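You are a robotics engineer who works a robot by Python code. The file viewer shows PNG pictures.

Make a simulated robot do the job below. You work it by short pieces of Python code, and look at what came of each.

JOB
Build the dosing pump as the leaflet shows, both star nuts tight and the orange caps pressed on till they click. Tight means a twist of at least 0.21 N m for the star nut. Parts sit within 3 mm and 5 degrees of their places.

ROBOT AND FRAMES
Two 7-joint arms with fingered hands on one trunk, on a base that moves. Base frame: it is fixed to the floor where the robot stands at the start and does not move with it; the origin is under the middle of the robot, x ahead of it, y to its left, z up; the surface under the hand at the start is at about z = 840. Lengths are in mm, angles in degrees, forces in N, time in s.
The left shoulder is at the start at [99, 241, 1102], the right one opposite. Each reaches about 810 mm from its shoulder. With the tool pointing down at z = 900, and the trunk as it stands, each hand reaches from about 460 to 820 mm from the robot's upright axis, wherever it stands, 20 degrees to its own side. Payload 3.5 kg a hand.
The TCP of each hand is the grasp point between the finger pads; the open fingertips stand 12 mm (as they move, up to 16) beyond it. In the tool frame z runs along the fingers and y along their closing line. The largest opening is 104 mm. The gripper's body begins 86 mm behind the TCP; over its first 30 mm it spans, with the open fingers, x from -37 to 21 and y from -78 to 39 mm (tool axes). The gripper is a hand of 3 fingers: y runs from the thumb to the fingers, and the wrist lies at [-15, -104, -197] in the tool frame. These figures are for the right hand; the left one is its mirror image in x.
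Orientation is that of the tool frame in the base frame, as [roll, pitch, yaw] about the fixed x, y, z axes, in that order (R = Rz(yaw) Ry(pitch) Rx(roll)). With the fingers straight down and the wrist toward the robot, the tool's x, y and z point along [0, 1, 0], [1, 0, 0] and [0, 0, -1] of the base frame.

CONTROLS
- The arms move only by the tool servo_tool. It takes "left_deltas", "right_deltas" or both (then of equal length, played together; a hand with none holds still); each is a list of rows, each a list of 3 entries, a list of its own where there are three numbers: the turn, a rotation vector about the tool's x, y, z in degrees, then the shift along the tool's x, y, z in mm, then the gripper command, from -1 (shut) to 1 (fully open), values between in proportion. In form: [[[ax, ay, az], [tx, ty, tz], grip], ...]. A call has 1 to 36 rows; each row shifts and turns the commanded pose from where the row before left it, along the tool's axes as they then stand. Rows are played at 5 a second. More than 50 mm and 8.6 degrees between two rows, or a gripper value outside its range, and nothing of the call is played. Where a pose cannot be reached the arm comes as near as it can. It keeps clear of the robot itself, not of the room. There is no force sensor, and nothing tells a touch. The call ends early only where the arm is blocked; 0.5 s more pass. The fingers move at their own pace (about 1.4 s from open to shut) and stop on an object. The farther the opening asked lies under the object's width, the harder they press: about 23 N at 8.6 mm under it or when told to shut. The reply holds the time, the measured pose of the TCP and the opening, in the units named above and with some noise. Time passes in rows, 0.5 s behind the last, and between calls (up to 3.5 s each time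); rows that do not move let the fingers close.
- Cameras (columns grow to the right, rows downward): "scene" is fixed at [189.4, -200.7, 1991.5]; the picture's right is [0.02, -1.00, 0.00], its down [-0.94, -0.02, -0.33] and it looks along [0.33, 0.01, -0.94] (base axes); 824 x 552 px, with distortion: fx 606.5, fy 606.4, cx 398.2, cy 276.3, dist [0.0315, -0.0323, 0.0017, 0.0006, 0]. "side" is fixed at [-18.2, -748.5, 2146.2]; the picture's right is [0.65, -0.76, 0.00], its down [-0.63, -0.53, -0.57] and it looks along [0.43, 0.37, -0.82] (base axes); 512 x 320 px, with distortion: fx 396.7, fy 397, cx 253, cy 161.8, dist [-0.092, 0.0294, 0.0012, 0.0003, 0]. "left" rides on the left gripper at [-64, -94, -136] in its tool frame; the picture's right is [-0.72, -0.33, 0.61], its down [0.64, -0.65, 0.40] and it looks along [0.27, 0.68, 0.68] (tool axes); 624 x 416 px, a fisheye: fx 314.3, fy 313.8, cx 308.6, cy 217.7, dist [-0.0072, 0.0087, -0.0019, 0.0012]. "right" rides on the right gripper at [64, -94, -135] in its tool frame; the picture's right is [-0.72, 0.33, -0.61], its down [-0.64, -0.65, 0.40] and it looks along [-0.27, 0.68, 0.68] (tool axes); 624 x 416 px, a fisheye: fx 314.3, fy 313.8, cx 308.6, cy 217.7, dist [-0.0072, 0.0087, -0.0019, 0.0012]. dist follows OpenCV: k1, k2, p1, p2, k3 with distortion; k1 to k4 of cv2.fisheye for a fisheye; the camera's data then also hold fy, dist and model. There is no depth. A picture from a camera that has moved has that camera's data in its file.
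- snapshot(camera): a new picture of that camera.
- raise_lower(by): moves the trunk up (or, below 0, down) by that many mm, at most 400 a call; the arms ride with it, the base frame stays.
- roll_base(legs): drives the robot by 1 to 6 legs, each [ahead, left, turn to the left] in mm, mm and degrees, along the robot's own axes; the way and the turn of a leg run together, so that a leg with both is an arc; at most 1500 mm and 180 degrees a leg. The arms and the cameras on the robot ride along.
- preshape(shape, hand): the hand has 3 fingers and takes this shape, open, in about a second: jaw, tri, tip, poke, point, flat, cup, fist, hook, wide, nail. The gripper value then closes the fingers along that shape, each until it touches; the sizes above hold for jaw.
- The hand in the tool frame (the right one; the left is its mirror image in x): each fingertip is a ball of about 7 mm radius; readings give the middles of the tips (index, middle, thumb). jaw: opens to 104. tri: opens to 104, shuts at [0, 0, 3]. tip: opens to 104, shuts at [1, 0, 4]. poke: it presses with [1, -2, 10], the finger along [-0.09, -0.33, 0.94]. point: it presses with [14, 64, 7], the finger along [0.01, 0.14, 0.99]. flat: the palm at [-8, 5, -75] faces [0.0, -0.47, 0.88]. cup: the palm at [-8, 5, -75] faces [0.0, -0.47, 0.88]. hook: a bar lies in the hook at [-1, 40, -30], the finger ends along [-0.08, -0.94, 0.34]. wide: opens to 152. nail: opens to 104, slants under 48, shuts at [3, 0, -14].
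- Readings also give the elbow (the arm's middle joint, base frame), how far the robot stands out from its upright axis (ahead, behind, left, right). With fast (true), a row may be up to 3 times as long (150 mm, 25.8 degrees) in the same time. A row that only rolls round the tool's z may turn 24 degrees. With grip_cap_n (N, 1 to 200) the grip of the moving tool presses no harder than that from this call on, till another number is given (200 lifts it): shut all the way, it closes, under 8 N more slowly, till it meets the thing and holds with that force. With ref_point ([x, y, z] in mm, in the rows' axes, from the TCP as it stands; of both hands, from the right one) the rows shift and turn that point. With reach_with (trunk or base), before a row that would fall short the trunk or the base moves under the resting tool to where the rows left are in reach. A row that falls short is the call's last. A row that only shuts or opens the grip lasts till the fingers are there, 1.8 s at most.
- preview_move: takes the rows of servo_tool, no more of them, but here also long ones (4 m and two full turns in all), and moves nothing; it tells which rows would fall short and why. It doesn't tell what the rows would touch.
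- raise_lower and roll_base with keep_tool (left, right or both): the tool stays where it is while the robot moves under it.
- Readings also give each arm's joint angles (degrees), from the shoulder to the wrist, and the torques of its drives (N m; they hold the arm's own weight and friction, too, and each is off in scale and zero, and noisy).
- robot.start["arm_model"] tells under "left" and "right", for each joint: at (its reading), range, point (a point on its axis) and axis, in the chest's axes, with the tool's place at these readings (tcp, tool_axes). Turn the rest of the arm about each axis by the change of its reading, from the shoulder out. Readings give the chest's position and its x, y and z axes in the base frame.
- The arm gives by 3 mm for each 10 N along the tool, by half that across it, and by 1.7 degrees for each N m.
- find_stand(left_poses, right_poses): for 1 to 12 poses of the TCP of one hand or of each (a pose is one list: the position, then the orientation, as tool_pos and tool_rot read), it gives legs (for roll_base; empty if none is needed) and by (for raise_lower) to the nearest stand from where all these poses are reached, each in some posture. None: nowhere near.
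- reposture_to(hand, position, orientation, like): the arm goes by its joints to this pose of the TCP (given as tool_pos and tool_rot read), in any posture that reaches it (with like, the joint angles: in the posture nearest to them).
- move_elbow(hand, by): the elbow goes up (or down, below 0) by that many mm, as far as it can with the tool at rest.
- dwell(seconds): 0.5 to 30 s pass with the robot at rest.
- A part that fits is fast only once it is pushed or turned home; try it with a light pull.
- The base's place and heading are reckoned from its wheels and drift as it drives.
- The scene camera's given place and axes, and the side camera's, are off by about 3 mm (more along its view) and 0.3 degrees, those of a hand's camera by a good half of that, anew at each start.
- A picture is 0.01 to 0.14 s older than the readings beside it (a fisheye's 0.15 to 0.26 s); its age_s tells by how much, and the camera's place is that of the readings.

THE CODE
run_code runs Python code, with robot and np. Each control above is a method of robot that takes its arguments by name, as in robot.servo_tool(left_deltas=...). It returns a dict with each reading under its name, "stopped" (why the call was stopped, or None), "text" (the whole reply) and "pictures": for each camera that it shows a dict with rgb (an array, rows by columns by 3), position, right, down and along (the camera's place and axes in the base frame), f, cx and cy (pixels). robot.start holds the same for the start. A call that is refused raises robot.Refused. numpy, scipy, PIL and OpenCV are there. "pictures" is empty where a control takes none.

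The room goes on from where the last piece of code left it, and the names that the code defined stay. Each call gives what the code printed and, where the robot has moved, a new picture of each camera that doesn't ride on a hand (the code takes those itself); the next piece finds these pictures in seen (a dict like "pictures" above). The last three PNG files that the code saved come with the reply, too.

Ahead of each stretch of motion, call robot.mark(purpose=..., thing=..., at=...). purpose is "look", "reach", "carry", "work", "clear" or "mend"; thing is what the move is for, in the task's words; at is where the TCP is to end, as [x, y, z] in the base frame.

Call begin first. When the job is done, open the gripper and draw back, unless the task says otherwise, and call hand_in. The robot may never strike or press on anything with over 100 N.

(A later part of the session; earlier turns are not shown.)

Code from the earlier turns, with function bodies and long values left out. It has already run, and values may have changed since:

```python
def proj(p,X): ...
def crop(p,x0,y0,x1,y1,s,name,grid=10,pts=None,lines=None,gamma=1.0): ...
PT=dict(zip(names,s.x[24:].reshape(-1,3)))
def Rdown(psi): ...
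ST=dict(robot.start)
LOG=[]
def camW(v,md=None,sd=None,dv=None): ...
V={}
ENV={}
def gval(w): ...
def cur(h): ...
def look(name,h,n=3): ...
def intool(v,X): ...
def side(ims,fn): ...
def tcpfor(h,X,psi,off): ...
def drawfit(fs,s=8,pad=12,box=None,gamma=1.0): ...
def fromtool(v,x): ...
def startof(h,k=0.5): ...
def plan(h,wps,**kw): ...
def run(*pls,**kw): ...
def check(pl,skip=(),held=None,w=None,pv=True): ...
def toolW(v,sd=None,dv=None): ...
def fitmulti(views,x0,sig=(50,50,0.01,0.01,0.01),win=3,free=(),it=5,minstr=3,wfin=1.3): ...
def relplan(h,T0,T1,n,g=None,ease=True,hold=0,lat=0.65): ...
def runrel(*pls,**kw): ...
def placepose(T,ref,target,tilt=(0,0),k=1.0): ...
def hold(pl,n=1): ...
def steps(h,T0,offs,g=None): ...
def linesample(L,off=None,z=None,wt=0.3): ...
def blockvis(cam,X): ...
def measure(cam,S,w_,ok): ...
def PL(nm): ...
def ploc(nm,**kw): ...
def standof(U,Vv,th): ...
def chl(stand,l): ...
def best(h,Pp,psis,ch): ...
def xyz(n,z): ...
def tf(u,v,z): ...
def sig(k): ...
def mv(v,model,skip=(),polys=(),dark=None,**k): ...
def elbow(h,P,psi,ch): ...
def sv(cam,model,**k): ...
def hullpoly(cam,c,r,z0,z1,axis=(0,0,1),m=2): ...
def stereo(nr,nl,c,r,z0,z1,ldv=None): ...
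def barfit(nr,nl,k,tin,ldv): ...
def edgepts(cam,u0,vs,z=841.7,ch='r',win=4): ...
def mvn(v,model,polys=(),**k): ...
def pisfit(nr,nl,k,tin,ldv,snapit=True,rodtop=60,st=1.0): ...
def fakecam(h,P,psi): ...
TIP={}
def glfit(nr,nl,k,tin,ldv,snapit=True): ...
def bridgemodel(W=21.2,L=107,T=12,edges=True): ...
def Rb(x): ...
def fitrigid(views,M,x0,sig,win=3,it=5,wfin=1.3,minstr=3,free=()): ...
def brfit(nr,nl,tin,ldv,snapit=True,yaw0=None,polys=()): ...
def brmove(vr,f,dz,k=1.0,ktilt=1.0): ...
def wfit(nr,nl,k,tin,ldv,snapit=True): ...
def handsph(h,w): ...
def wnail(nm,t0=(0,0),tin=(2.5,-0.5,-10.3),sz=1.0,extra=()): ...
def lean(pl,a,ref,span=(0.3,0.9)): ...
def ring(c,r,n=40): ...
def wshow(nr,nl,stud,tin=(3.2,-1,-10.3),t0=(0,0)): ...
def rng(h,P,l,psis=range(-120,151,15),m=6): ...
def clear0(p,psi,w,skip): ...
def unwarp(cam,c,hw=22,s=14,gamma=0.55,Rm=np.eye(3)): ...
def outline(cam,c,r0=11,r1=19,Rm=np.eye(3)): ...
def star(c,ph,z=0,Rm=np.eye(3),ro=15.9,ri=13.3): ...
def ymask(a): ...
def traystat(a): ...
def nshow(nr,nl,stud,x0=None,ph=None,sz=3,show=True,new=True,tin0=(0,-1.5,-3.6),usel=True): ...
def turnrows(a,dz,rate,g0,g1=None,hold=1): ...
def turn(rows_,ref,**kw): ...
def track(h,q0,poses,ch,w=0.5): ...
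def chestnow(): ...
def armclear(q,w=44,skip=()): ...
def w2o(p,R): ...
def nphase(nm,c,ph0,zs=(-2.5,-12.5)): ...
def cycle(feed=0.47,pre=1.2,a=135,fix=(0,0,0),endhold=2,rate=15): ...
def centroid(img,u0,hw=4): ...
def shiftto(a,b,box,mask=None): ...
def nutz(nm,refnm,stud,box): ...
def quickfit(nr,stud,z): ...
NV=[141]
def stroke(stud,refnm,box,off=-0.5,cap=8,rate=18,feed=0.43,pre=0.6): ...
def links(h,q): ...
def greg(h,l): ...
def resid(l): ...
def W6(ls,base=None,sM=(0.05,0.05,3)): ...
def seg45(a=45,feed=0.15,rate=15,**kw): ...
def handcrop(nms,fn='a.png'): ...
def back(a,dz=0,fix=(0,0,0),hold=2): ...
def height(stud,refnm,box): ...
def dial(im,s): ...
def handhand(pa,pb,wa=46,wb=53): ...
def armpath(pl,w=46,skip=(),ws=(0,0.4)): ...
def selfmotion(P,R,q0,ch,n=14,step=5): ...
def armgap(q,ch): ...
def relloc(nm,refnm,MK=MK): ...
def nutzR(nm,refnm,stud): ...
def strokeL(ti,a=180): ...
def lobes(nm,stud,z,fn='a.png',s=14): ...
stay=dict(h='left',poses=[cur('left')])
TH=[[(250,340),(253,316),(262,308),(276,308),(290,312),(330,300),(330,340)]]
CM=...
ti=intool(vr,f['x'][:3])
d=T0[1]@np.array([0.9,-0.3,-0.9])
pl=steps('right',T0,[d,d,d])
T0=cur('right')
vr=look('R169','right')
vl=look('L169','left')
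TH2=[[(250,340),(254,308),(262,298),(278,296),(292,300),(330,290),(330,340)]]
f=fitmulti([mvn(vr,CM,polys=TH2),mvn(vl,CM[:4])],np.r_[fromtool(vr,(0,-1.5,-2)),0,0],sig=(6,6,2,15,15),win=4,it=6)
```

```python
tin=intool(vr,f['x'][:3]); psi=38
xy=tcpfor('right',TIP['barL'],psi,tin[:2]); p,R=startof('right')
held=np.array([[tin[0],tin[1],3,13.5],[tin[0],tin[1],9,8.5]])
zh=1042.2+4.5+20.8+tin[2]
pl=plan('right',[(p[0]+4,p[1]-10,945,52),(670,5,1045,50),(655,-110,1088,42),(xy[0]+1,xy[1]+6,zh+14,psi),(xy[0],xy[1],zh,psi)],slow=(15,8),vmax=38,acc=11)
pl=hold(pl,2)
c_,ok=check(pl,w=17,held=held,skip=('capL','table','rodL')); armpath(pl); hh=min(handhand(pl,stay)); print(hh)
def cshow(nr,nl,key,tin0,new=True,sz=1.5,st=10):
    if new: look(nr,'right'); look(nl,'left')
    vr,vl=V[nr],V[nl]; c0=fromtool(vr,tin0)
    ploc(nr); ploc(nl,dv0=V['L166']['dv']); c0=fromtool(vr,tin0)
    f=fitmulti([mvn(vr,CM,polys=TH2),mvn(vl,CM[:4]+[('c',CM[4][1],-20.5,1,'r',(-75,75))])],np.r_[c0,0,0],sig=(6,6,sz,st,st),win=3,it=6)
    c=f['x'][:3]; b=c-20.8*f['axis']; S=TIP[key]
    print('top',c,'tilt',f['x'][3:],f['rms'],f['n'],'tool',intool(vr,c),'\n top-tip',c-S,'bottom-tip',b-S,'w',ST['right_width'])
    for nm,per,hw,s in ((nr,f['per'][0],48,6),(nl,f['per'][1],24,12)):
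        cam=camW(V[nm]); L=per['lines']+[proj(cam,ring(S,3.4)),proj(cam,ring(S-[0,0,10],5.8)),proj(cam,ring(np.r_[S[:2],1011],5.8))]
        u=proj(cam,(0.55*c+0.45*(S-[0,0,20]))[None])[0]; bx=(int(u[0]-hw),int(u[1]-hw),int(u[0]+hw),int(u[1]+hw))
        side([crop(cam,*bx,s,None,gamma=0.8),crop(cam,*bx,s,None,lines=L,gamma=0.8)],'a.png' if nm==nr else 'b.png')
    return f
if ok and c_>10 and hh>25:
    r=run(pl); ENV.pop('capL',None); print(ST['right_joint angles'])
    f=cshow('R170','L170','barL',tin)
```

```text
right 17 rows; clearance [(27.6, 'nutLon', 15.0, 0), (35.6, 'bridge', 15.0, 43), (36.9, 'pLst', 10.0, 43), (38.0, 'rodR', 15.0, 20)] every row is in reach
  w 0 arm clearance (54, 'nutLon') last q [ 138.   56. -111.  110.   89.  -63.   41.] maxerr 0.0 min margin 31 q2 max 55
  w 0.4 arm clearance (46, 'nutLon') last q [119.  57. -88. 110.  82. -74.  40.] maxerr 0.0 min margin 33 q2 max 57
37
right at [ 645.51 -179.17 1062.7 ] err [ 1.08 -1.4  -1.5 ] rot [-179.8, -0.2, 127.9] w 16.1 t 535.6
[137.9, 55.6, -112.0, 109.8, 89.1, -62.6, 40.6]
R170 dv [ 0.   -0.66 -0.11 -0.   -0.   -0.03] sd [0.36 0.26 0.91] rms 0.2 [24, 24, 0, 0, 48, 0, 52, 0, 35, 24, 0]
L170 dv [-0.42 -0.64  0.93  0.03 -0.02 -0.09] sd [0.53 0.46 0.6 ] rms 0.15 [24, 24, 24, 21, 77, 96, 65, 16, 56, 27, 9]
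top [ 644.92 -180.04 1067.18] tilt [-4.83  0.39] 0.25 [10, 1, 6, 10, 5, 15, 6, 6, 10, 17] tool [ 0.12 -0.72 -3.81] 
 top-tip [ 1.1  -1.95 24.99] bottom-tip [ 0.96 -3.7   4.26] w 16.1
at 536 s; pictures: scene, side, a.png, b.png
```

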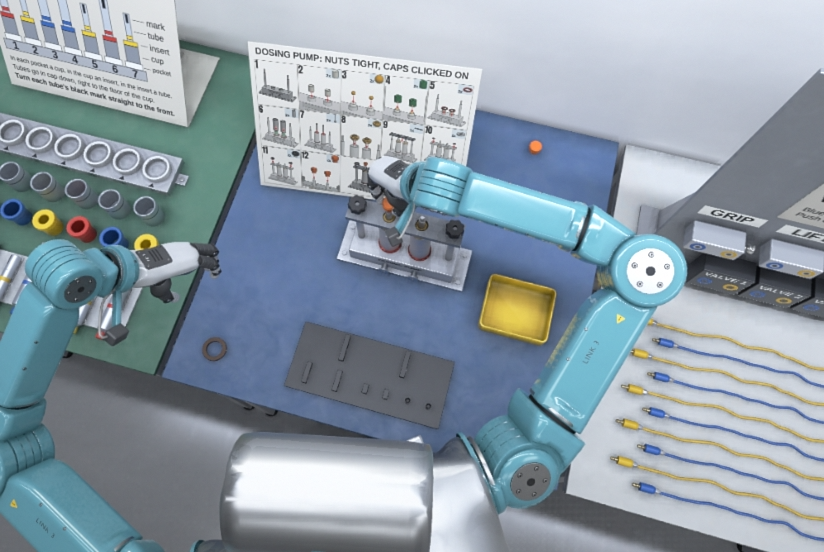

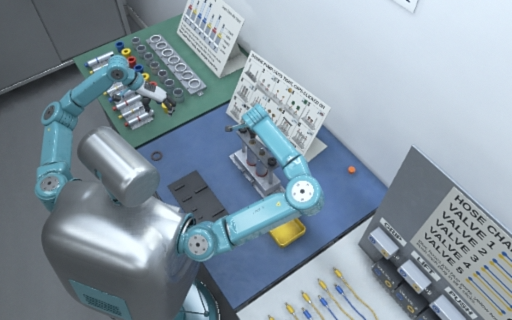

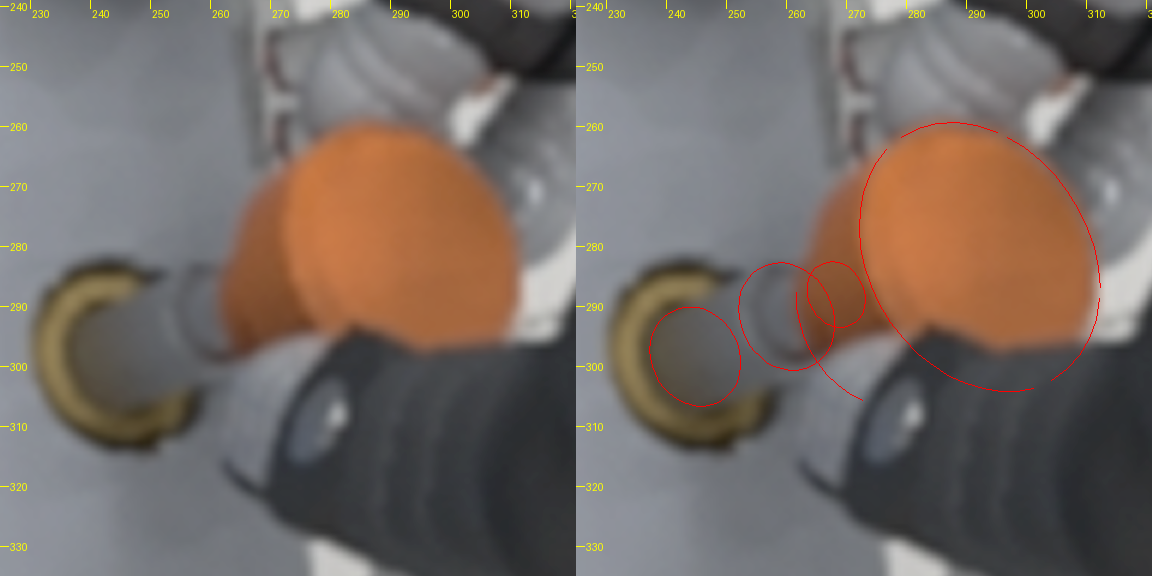

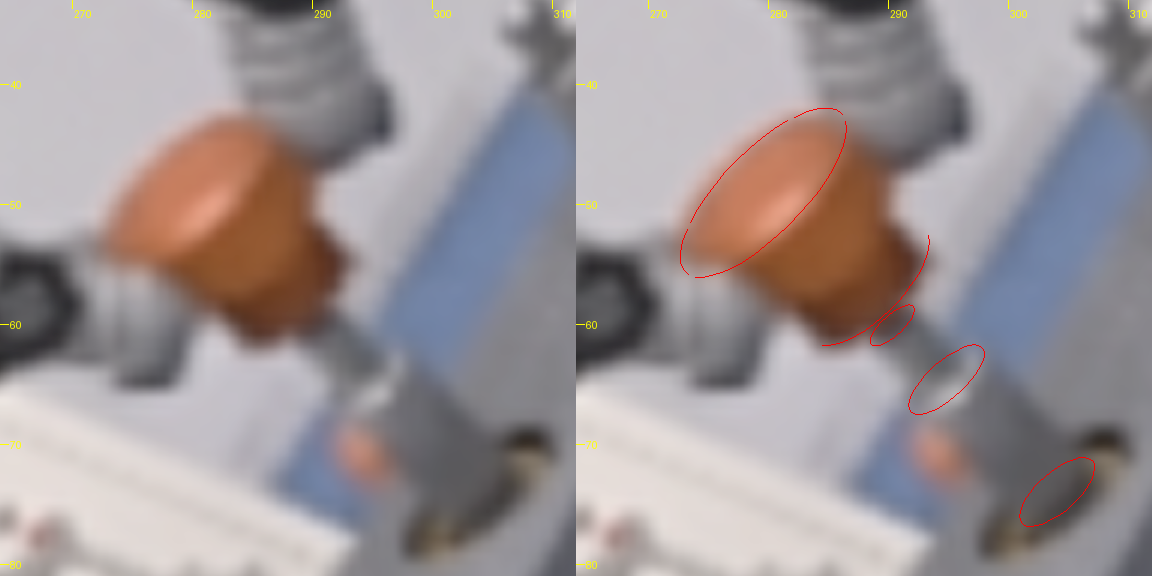

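```python
vr=V['R170']; Tv=toolW(vr); c=f['x'][:3]; b=c-20.8*f['axis']
T1v=placepose(Tv,b,TIP['barL']+[0,0,2.0],tilt=(-4.2,0.6),k=1.0)
T0=cur('right'); T1=(T0[0]+T1v[0]-Tv[0],T1v[1]@Tv[1].T@T0[1]); print(T1[0]-T0[0])
tin=intool(vr,c)
r=runrel(relplan('right',T0,T1,3,hold=2))
f=cshow('R171','L171','barL',tin)
```

```text
[-1.14  2.45 -2.15]
right at [ 644.5  -176.17 1060.8 ] moved [-1.   3.  -1.9] asked [-1.14  2.45 -2.15] rot [177.1, -3.4, 128.0] w 16.1 t 536.7
R171 dv [ 1.   -0.41  0.09  0.01 -0.01 -0.02] sd [0.36 0.27 0.89] rms 0.15 [24, 24, 0, 0, 50, 0, 47, 0, 31, 23, 0]
L171 dv [-0.59 -0.36  1.2   0.03 -0.02 -0.09] sd [0.53 0.45 0.6 ] rms 0.15 [24, 24, 24, 23, 77, 96, 65, 16, 56, 27, 9]
top [ 644.11 -177.31 1065.56] tilt [-0.4   0.08] 0.22 [11, 1, 6, 10, 5, 16, 3, 4, 10, 16] tool [ 0.28 -1.03 -4.26] 
 top-tip [ 0.3   0.79 23.37] bottom-tip [0.27 0.64 2.57] w 16.1
at 537 s; pictures: scene, side, a.png, b.png
```

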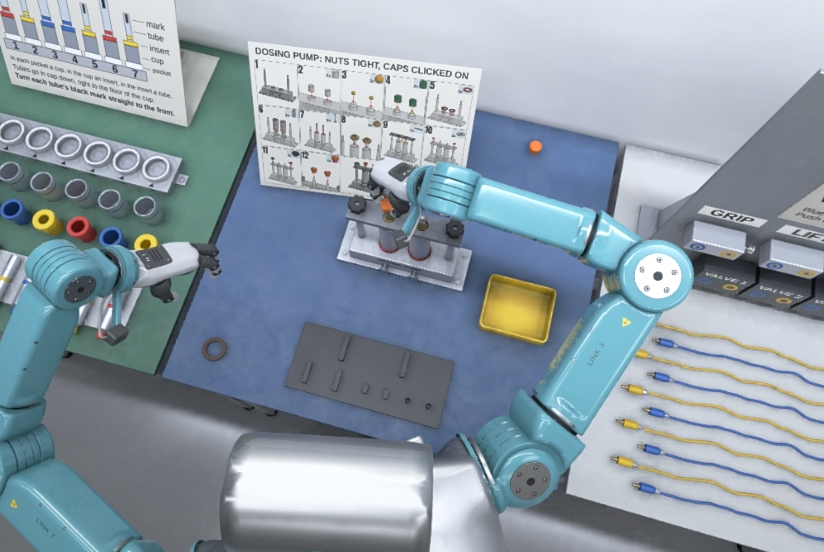

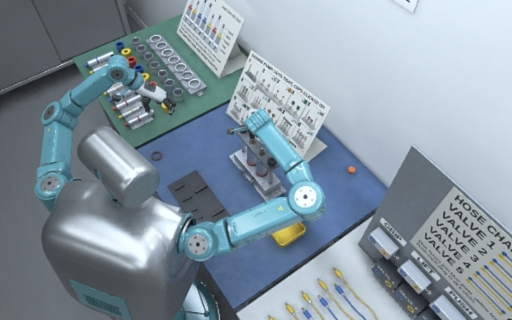

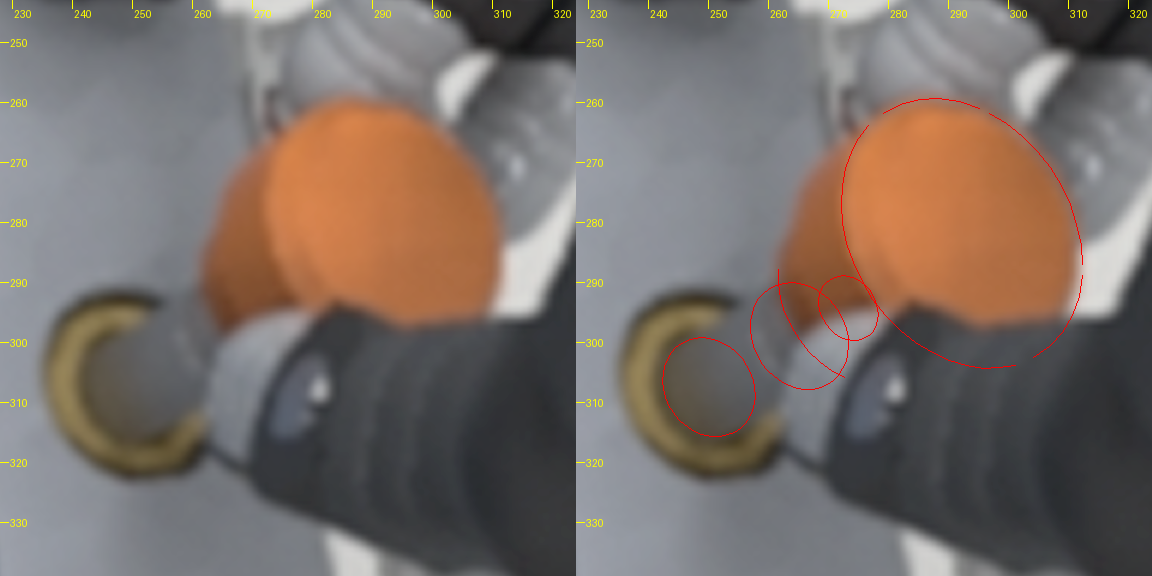

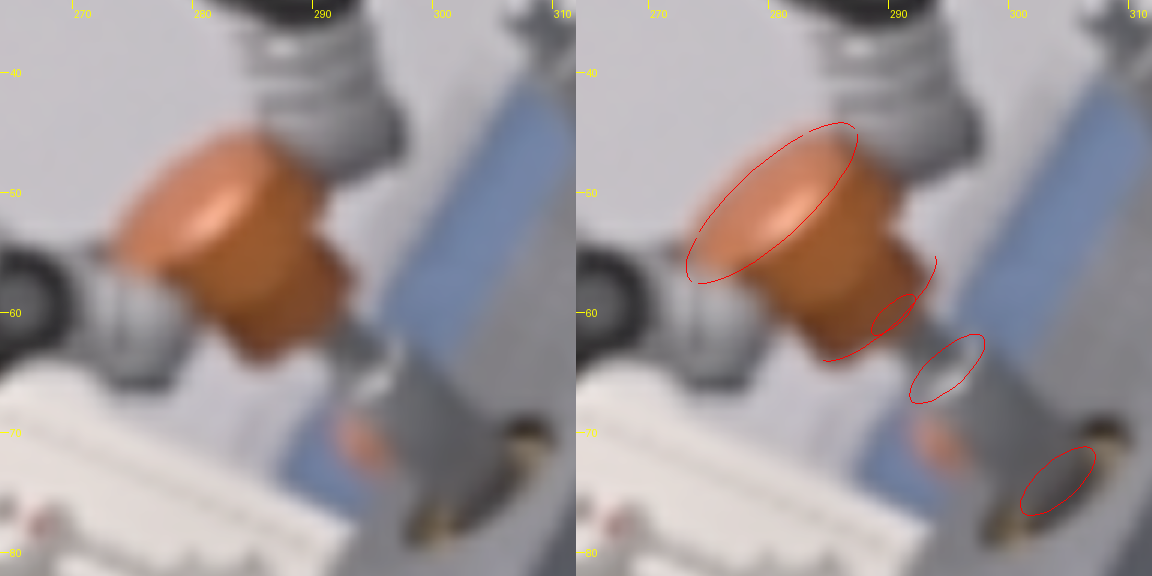

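```python
T0=cur('right'); b0=[LOG[-1],LOG[-2]][:1]; tin=intool(V['R171'],f['x'][:3])
r=runrel(steps('right',T0,[(-0.25,-0.5,-1.5),(-0.25,-0.5,-3.5),(-0.25,-0.5,-5.5),(-0.25,-0.5,-7),(-0.25,-0.5,-7)]))
print(W6(LOG[-1],b0)[0])
f=cshow('R172','L172','barL',tin)
```

```text
right at [ 643.11 -176.87 1054.3 ] moved [-1.4 -0.7 -6.5] asked [-0.25 -0.5  -7.  ] rot [177.1, -3.4, 128.0] w 16.2 t 537.8
[-0.38 -0.47  0.58  0.    0.01 -0.01]
R172 dv [ 0.86 -0.21  0.44  0.01 -0.01 -0.01] sd [0.36 0.26 0.88] rms 0.15 [24, 24, 0, 0, 48, 0, 47, 0, 31, 23, 0]
L172 dv [-0.84 -0.22  1.51  0.01 -0.01 -0.09] sd [0.52 0.44 0.58] rms 0.15 [24, 24, 24, 24, 80, 96, 65, 16, 56, 27, 9]
top [ 643.69 -179.22 1058.94] tilt [1.87 0.15] 0.28 [11, 1, 6, 10, 5, 15, 6, 4, 10, 20] tool [-0.52 -1.11 -3.75] 
 top-tip [-0.12 -1.12 16.75] bottom-tip [-0.18 -0.44 -4.04] w 16.2
at 538 s; pictures: scene, side, a.png, b.png
```

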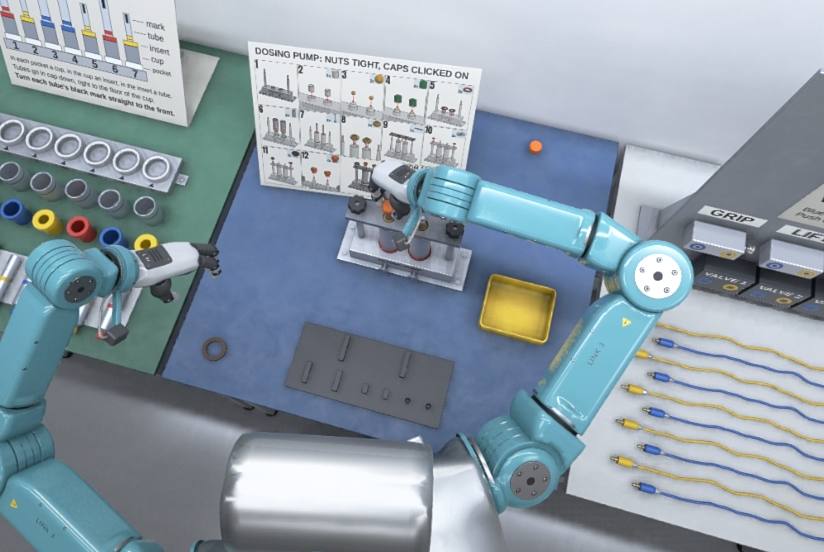

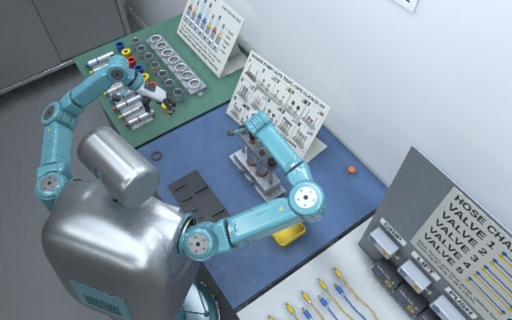

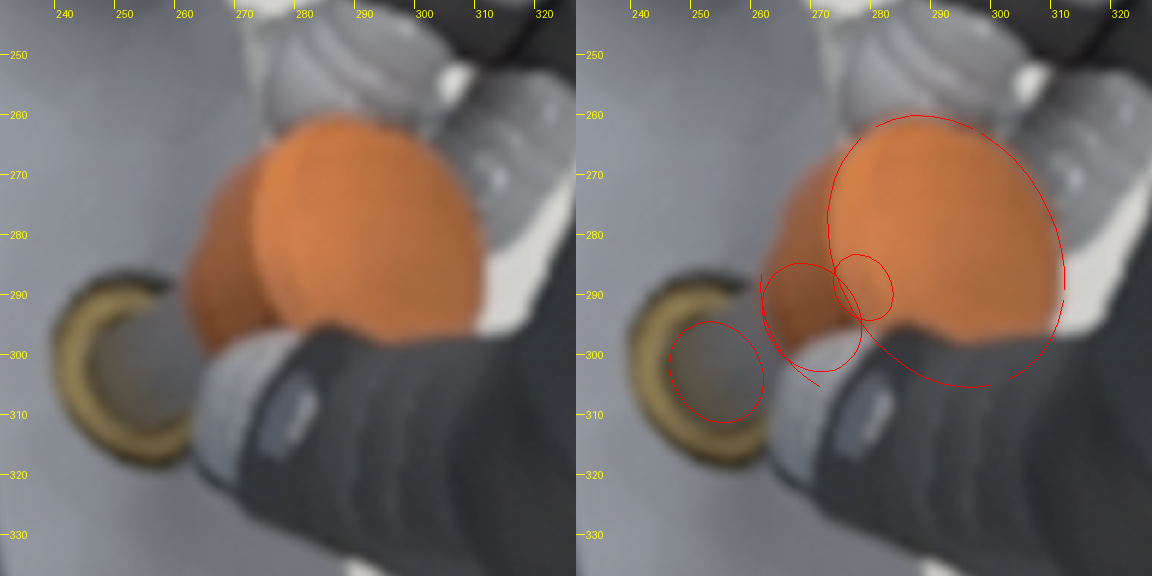

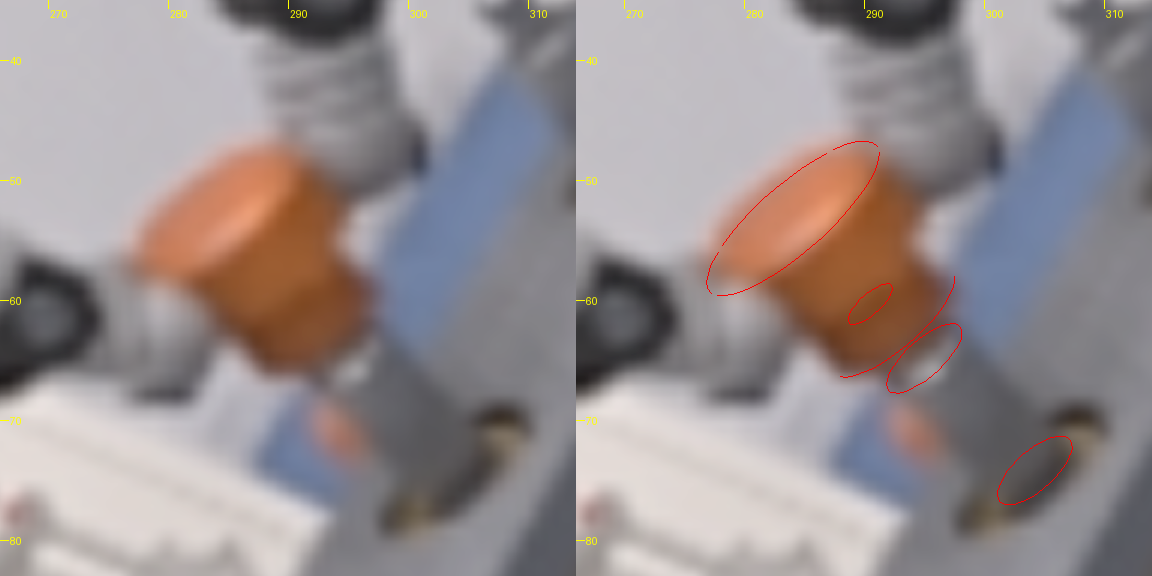

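```python
robot.mark(purpose='work',thing='left orange cap',at=[float(TIP['barL'][0]),float(TIP['barL'][1]),1048.0])
def push(dz,lat=(0,0),**kw):
    T0=cur('right'); r=runrel(steps('right',T0,[(lat[0]*.6,lat[1]*.6,-dz*0.5),(lat[0],lat[1],-dz),(lat[0],lat[1],-dz)]),**kw)
    x=W6(LOG[-1],b0)[0]; print('   wrench',x); return x
NV.append(172)
def nextc(key):
    n=NV[-1]+1; NV.append(n); return cshow('R%d'%n,'L%d'%n,key,tin,sz=2.5)
x=push(3.5,(0.1,0.6),grip_cap_n=20); f=nextc('barL')
if x[2]<12:
    x=push(3.0); f=nextc('barL')
```

```text
right at [ 642.61 -177.17 1051.5 ] moved [-0.5 -0.3 -2.8] asked [ 0.1  0.6 -3.5] rot [177.1, -3.4, 128.0] w 14.2 t 538.6
   wrench [ 0.52 -0.29  1.46 -0.   -0.   -0.05]
R173 dv [ 0.82  0.45  0.53  0.01 -0.02 -0.02] sd [0.36 0.26 0.88] rms 0.15 [24, 24, 0, 0, 52, 0, 47, 0, 31, 23, 0]
L173 dv [-0.61 -0.2   1.33  0.03 -0.02 -0.09] sd [0.52 0.45 0.6 ] rms 0.15 [24, 24, 24, 23, 75, 96, 64, 16, 56, 27, 9]
top [ 643.38 -177.62 1056.42] tilt [1.2  0.64] 0.22 [12, 1, 6, 10, 5, 17, 6, 4, 10, 18] tool [ 0.02 -0.8  -3.76] 
 top-tip [-0.43  0.48 14.23] bottom-tip [-0.66  0.92 -6.57] w 14.2
right at [ 643.01 -176.97 1050.5 ] moved [ 0.4  0.2 -1. ] asked [ 0.  0. -3.] rot [176.9, -3.4, 128.0] w 14.0 t 539.4
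   wrench [ 0.23 -1.01  4.82 -0.   -0.01 -0.  ]
R174 dv [-0.29 -1.24 -0.25 -0.    0.   -0.01] sd [0.37 0.26 0.87] rms 0.15 [24, 24, 0, 0, 50, 0, 47, 0, 31, 23, 0]
L174 dv [-0.63 -0.38  1.27  0.02 -0.01 -0.08] sd [0.53 0.45 0.59] rms 0.2 [24, 24, 24, 23, 77, 96, 63, 16, 56, 27, 9]
top [ 642.86 -178.11 1055.07] tilt [0.51 0.46] 0.34 [12, 2, 6, 10, 5, 15, 6, 4, 10, 18] tool [-0.04 -0.91 -3.95] 
 top-tip [-0.95 -0.01 12.88] bottom-tip [-1.12  0.18 -7.92] w 14.0
at 539 s; pictures: scene, side, a.png, b.png
```

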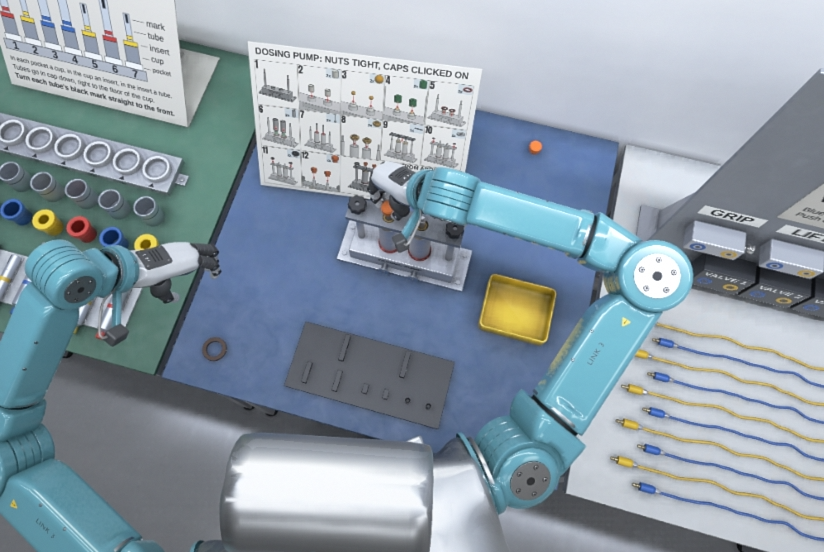

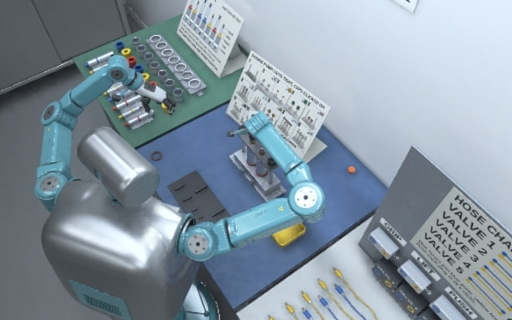

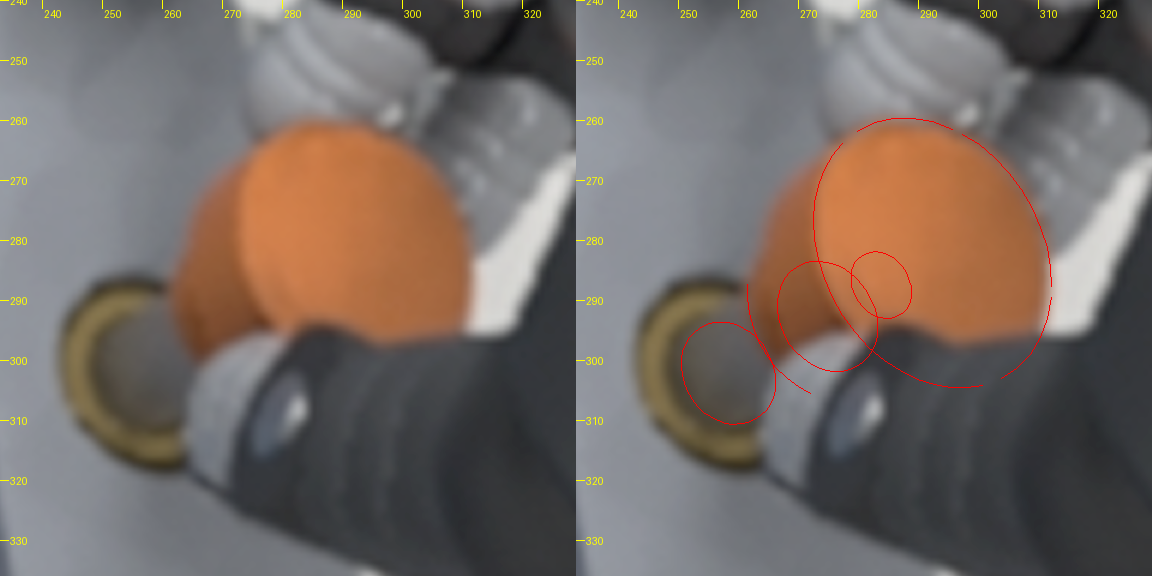

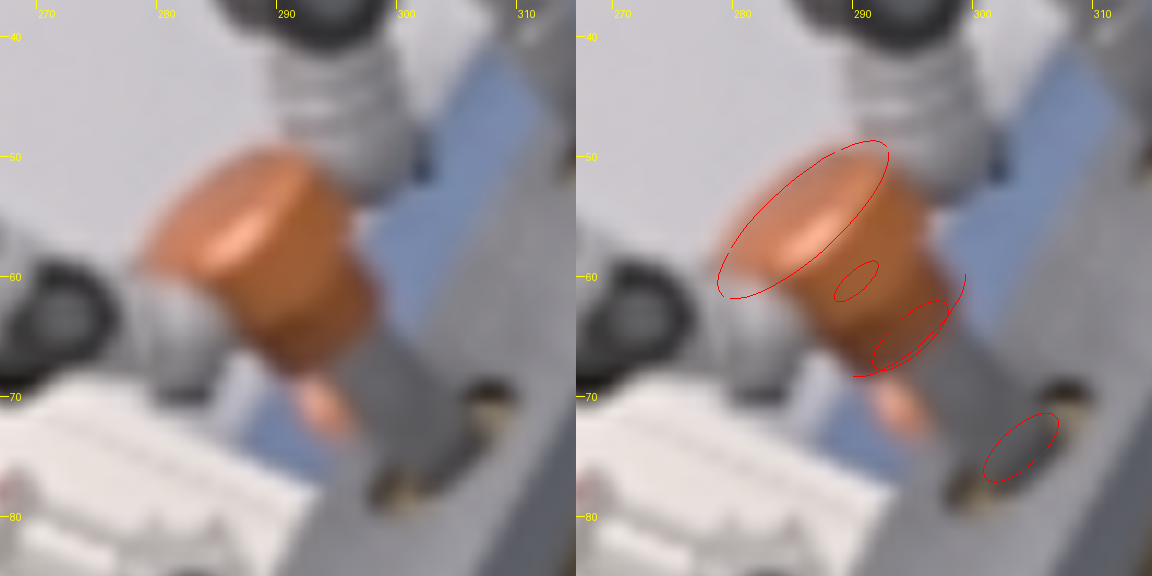

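```python
H=[]
for k in range(3):
    x=push(3.0); f=nextc('barL'); H.append((round(float(x[2]),1),round(float(f['x'][2]),2),round(float(intool(V['R%d'%NV[-1]],f['x'][:3])[2]),2)))
    if f['x'][2]<1053.4 or x[2]>22 or H[-1][2]<-6: break
print(H)
```

```text
right at [ 643.01 -176.77 1050.1 ] moved [-0.   0.2 -0.4] asked [ 0.  0. -3.] rot [176.8, -3.3, 128.0] w 14.1 t 540.1
   wrench [-0.54 -1.95  9.32 -0.01 -0.02 -0.09]
R175 dv [ 0.66 -0.41 -0.06 -0.   -0.01 -0.  ] sd [0.36 0.26 0.87] rms 0.15 [24, 24, 0, 0, 52, 0, 47, 0, 31, 23, 0]
L175 dv [-0.87 -0.08  1.67  0.01 -0.01 -0.08] sd [0.52 0.44 0.58] rms 0.15 [24, 24, 24, 23, 76, 96, 64, 16, 56, 27, 9]
top [ 643.1  -177.69 1054.99] tilt [0.49 0.21] 0.21 [12, 2, 6, 10, 5, 16, 6, 4, 10, 20] tool [ 0.02 -0.58 -4.07] 
 top-tip [-0.71  0.41 12.8 ] bottom-tip [-0.78  0.59 -8.  ] w 14.1
right at [ 643.2  -175.57 1050.1 ] moved [0.2 1.2 0. ] asked [ 0.  0. -3.] rot [176.6, -3.4, 128.1] w 14.5 t 541.0
   wrench [-0.93 -2.61 13.51 -0.01 -0.03 -0.02]
R176 dv [ 0.42 -0.31  0.5   0.01 -0.01 -0.02] sd [0.36 0.26 0.87] rms 0.15 [24, 24, 0, 0, 58, 0, 46, 0, 31, 23, 0]
L176 dv [-1.05 -0.12  1.73 -0.   -0.02 -0.07] sd [0.53 0.44 0.59] rms 0.15 [24, 24, 24, 24, 80, 97, 64, 16, 56, 27, 9]
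top [ 643.32 -176.35 1055.49] tilt [-2.11  0.49] 0.25 [11, 2, 6, 10, 4, 15, 6, 3, 10, 20] tool [ 0.42 -0.23 -4.64] 
 top-tip [-0.49  1.75 13.3 ] bottom-tip [-0.67  0.98 -7.48] w 14.5
right at [ 643.3  -175.77 1049.8 ] moved [ 0.1 -0.2 -0.3] asked [ 0.  0. -3.] rot [176.3, -3.4, 128.2] w 14.6 t 541.8
   wrench [-1.29 -2.94 16.78 -0.   -0.03 -0.07]
R177 dv [ 0.44 -0.95  0.23  0.   -0.01 -0.03] sd [0.36 0.26 0.85] rms 0.15 [24, 24, 0, 0, 58, 0, 46, 0, 31, 23, 0]
L177 dv [-0.7  -0.01  1.48 -0.01 -0.01 -0.06] sd [0.53 0.44 0.59] rms 0.2 [24, 24, 24, 24, 80, 97, 63, 16, 56, 27, 9]
top [ 643.18 -177.13 1055.16] tilt [-1.96  0.6 ] 0.26 [11, 1, 6, 10, 4, 15, 6, 4, 10, 20] tool [ 0.34 -0.47 -5.11] 
 top-tip [-0.63  0.97 12.97] bottom-tip [-0.85  0.26 -7.81] w 14.6
[(9.3, 1054.99, -4.07), (13.5, 1055.49, -4.64), (16.8, 1055.16, -5.11)]
at 542 s; pictures: scene, side, a.png, b.png
```

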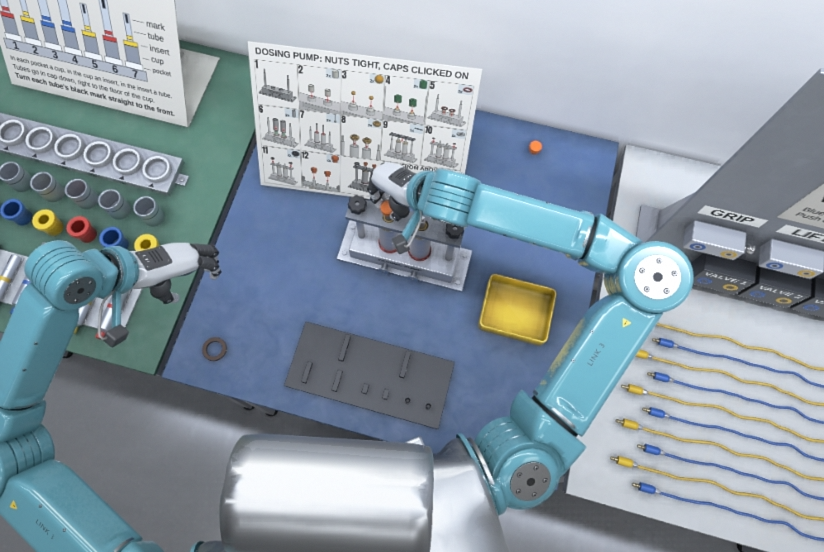

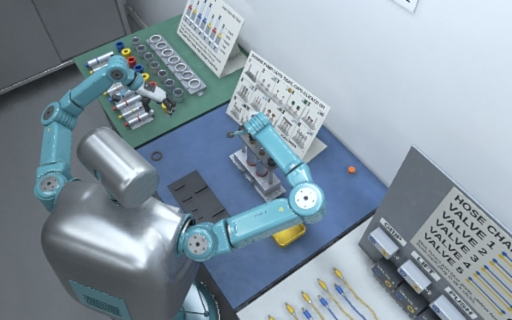

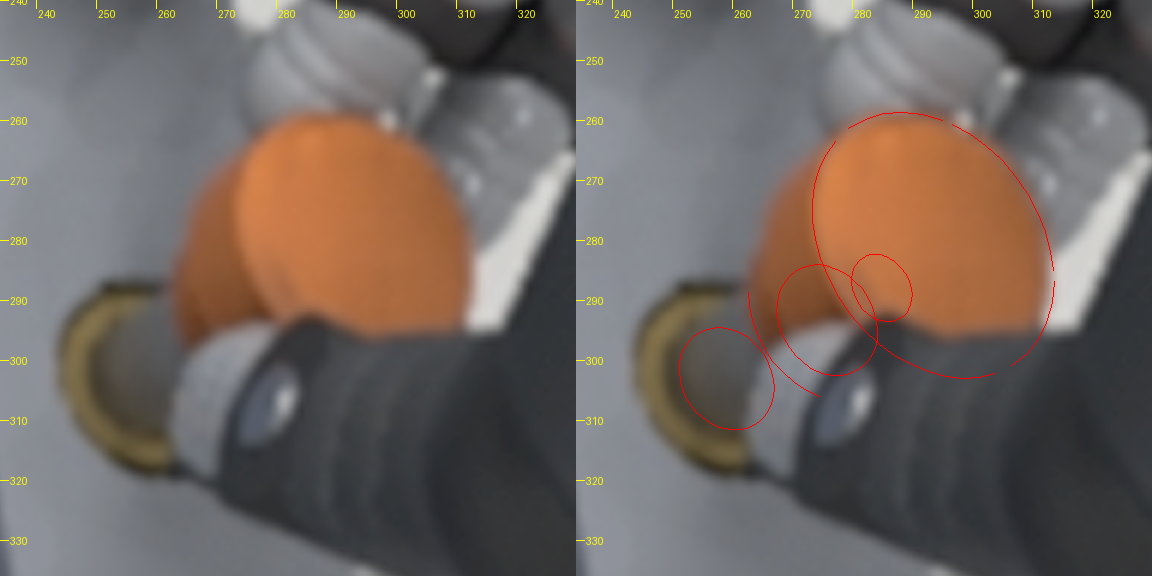

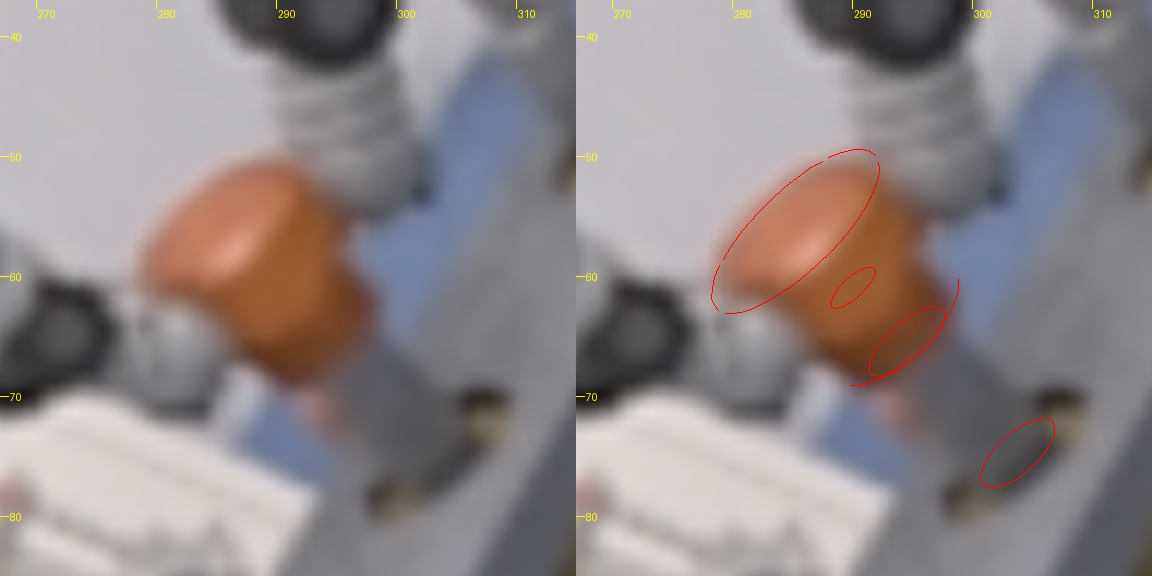

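```python
for k in range(2):
    x=push(3.0,(-0.5,-1.3) if k==0 else (-0.2,-0.6),grip_cap_n=30); f=nextc('barL'); H.append((round(float(x[2]),1),round(float(f['x'][2]),2),round(float(intool(V['R%d'%NV[-1]],f['x'][:3])[2]),2)))
    if f['x'][2]<1053.9 or x[2]>26 or H[-1][2]<-6.5: break
print(H)
```

```text
right at [ 642.81 -176.97 1049.6 ] moved [-0.5 -1.2 -0.2] asked [-0.5 -1.3 -3. ] rot [175.9, -3.4, 128.2] w 14.5 t 542.5
   wrench [-1.65 -2.96 21.52 -0.01 -0.   -0.14]
R178 dv [ 0.38  0.1   0.16  0.01 -0.   -0.03] sd [0.37 0.27 0.87] rms 0.15 [24, 24, 0, 0, 57, 0, 46, 0, 31, 23, 0]
L178 dv [-0.3   0.2   1.53 -0.02 -0.01 -0.05] sd [0.53 0.45 0.59] rms 0.2 [24, 24, 24, 24, 81, 96, 64, 16, 56, 27, 9]
top [ 643.04 -177.53 1055.3 ] tilt [-0.87  0.39] 0.27 [12, 1, 6, 10, 5, 14, 6, 4, 10, 18] tool [ 0.15  0.02 -5.3 ] 
 top-tip [-0.77  0.57 13.11] bottom-tip [-0.91  0.25 -7.69] w 14.5
right at [ 642.91 -176.77 1049.2 ] moved [ 0.1  0.2 -0.4] asked [-0.2 -0.6 -3. ] rot [175.9, -3.5, 128.0] w 14.9 t 543.3
   wrench [-3.01 -3.67 25.49 -0.01 -0.03 -0.16]
R179 dv [ 0.58 -0.81 -0.42 -0.   -0.01 -0.01] sd [0.37 0.27 0.87] rms 0.2 [24, 24, 0, 0, 58, 0, 46, 0, 31, 23, 0]
L179 dv [-0.62 -0.1   1.06  0.03 -0.02 -0.09] sd [0.53 0.45 0.59] rms 0.15 [24, 24, 24, 24, 76, 96, 63, 16, 56, 27, 9]
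top [ 644.03 -176.96 1054.99] tilt [-1.88  1.  ] 0.33 [12, 2, 6, 10, 5, 15, 6, 4, 10, 20] tool [ 0.39  0.57 -5.99] 
 top-tip [ 0.22  1.14 12.81] bottom-tip [-0.14  0.45 -7.98] w 14.9
[(9.3, 1054.99, -4.07), (13.5, 1055.49, -4.64), (16.8, 1055.16, -5.11), (21.5, 1055.3, -5.3), (25.5, 1054.99, -5.99)]
at 543 s; pictures: scene, side, a.png, b.png
```

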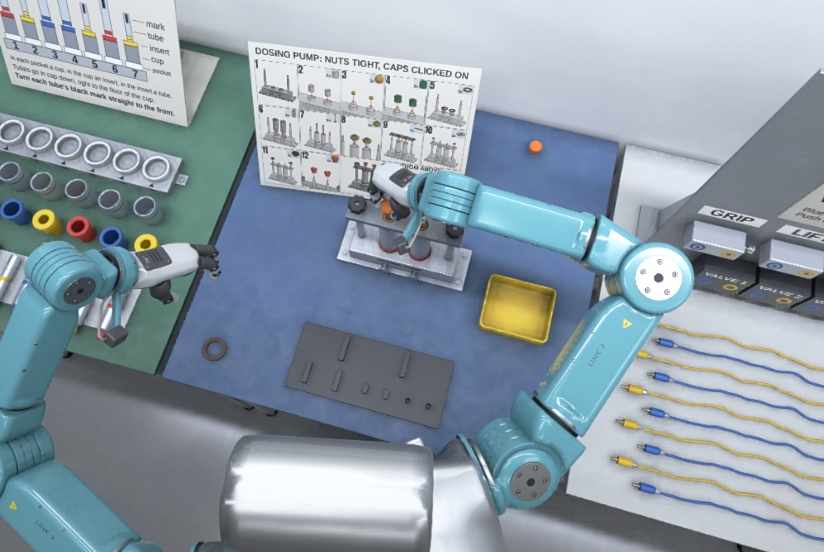

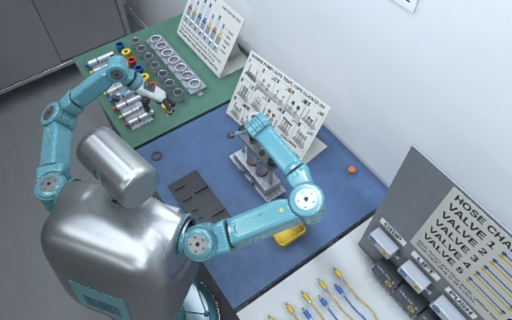

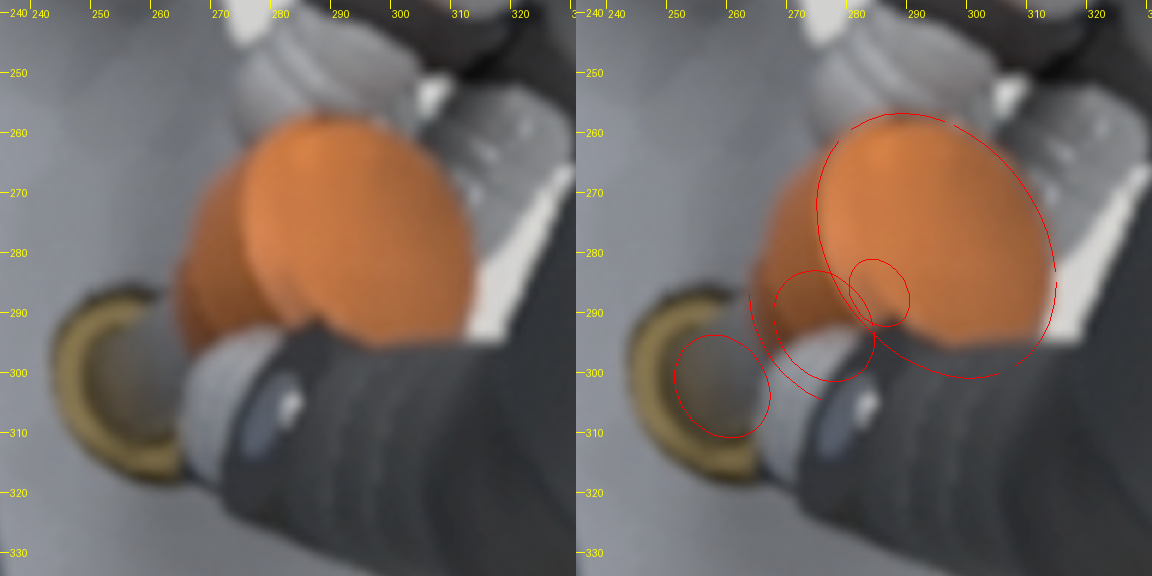

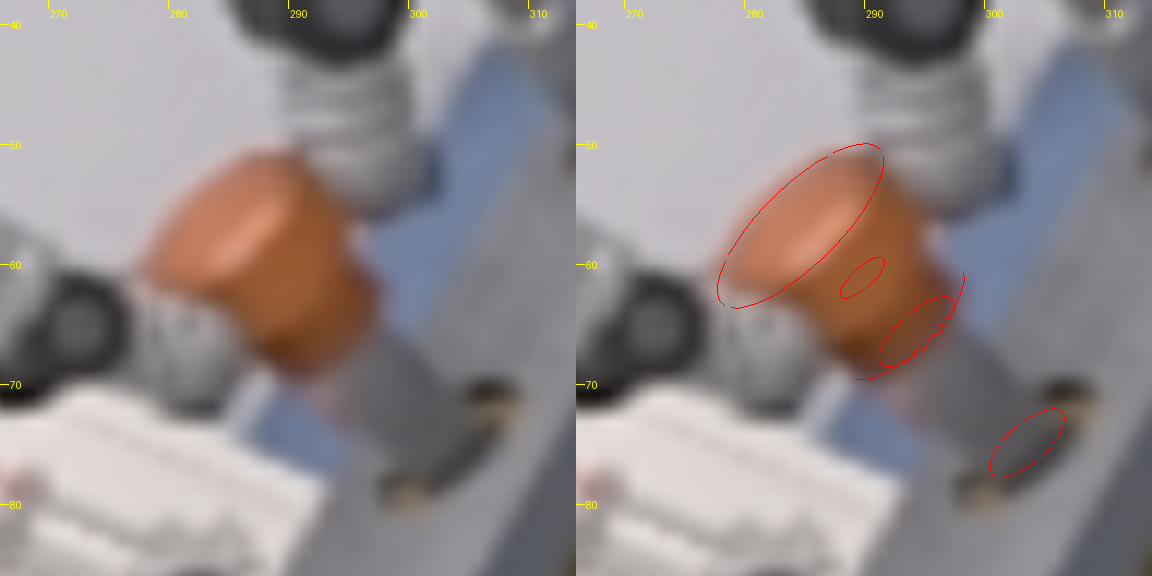

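```python
T0=cur('right')
r=runrel(steps('right',T0,[(0.15,0.4,3.5),(0.4,1.1,8.5),(0.6,1.7,13),(0.7,1.9,16.5),(0.7,1.9,16.5),(0.7,1.9,16.5)]),grip_cap_n=14)
x=W6(LOG[-1],b0)[0]; print(x); f=nextc('barL')
```

```text
right at [ 645.31 -176.67 1051.2 ] moved [2.4 0.1 2. ] asked [ 0.7  1.9 16.5] rot [176.9, -3.3, 128.0] w 15.0 t 544.6
[ 0.79  0.14  2.07 -0.   -0.    0.08]
R180 dv [-0.77 -0.27  0.28  0.02  0.   -0.03] sd [0.36 0.27 0.88] rms 0.15 [24, 24, 0, 0, 54, 0, 47, 0, 31, 23, 0]
L180 dv [-0.88 -0.16  1.29  0.02 -0.01 -0.09] sd [0.53 0.46 0.6 ] rms 0.2 [24, 24, 24, 20, 80, 96, 65, 16, 56, 27, 9]
top [ 644.26 -177.37 1055.07] tilt [-1.    0.65] 0.26 [11, 2, 6, 10, 5, 16, 6, 3, 10, 20] tool [ 0.06 -0.18 -4.04] 
 top-tip [ 0.44  0.73 12.88] bottom-tip [ 0.21  0.37 -7.91] w 15.0
at 545 s; pictures: scene, side, a.png, b.png
```

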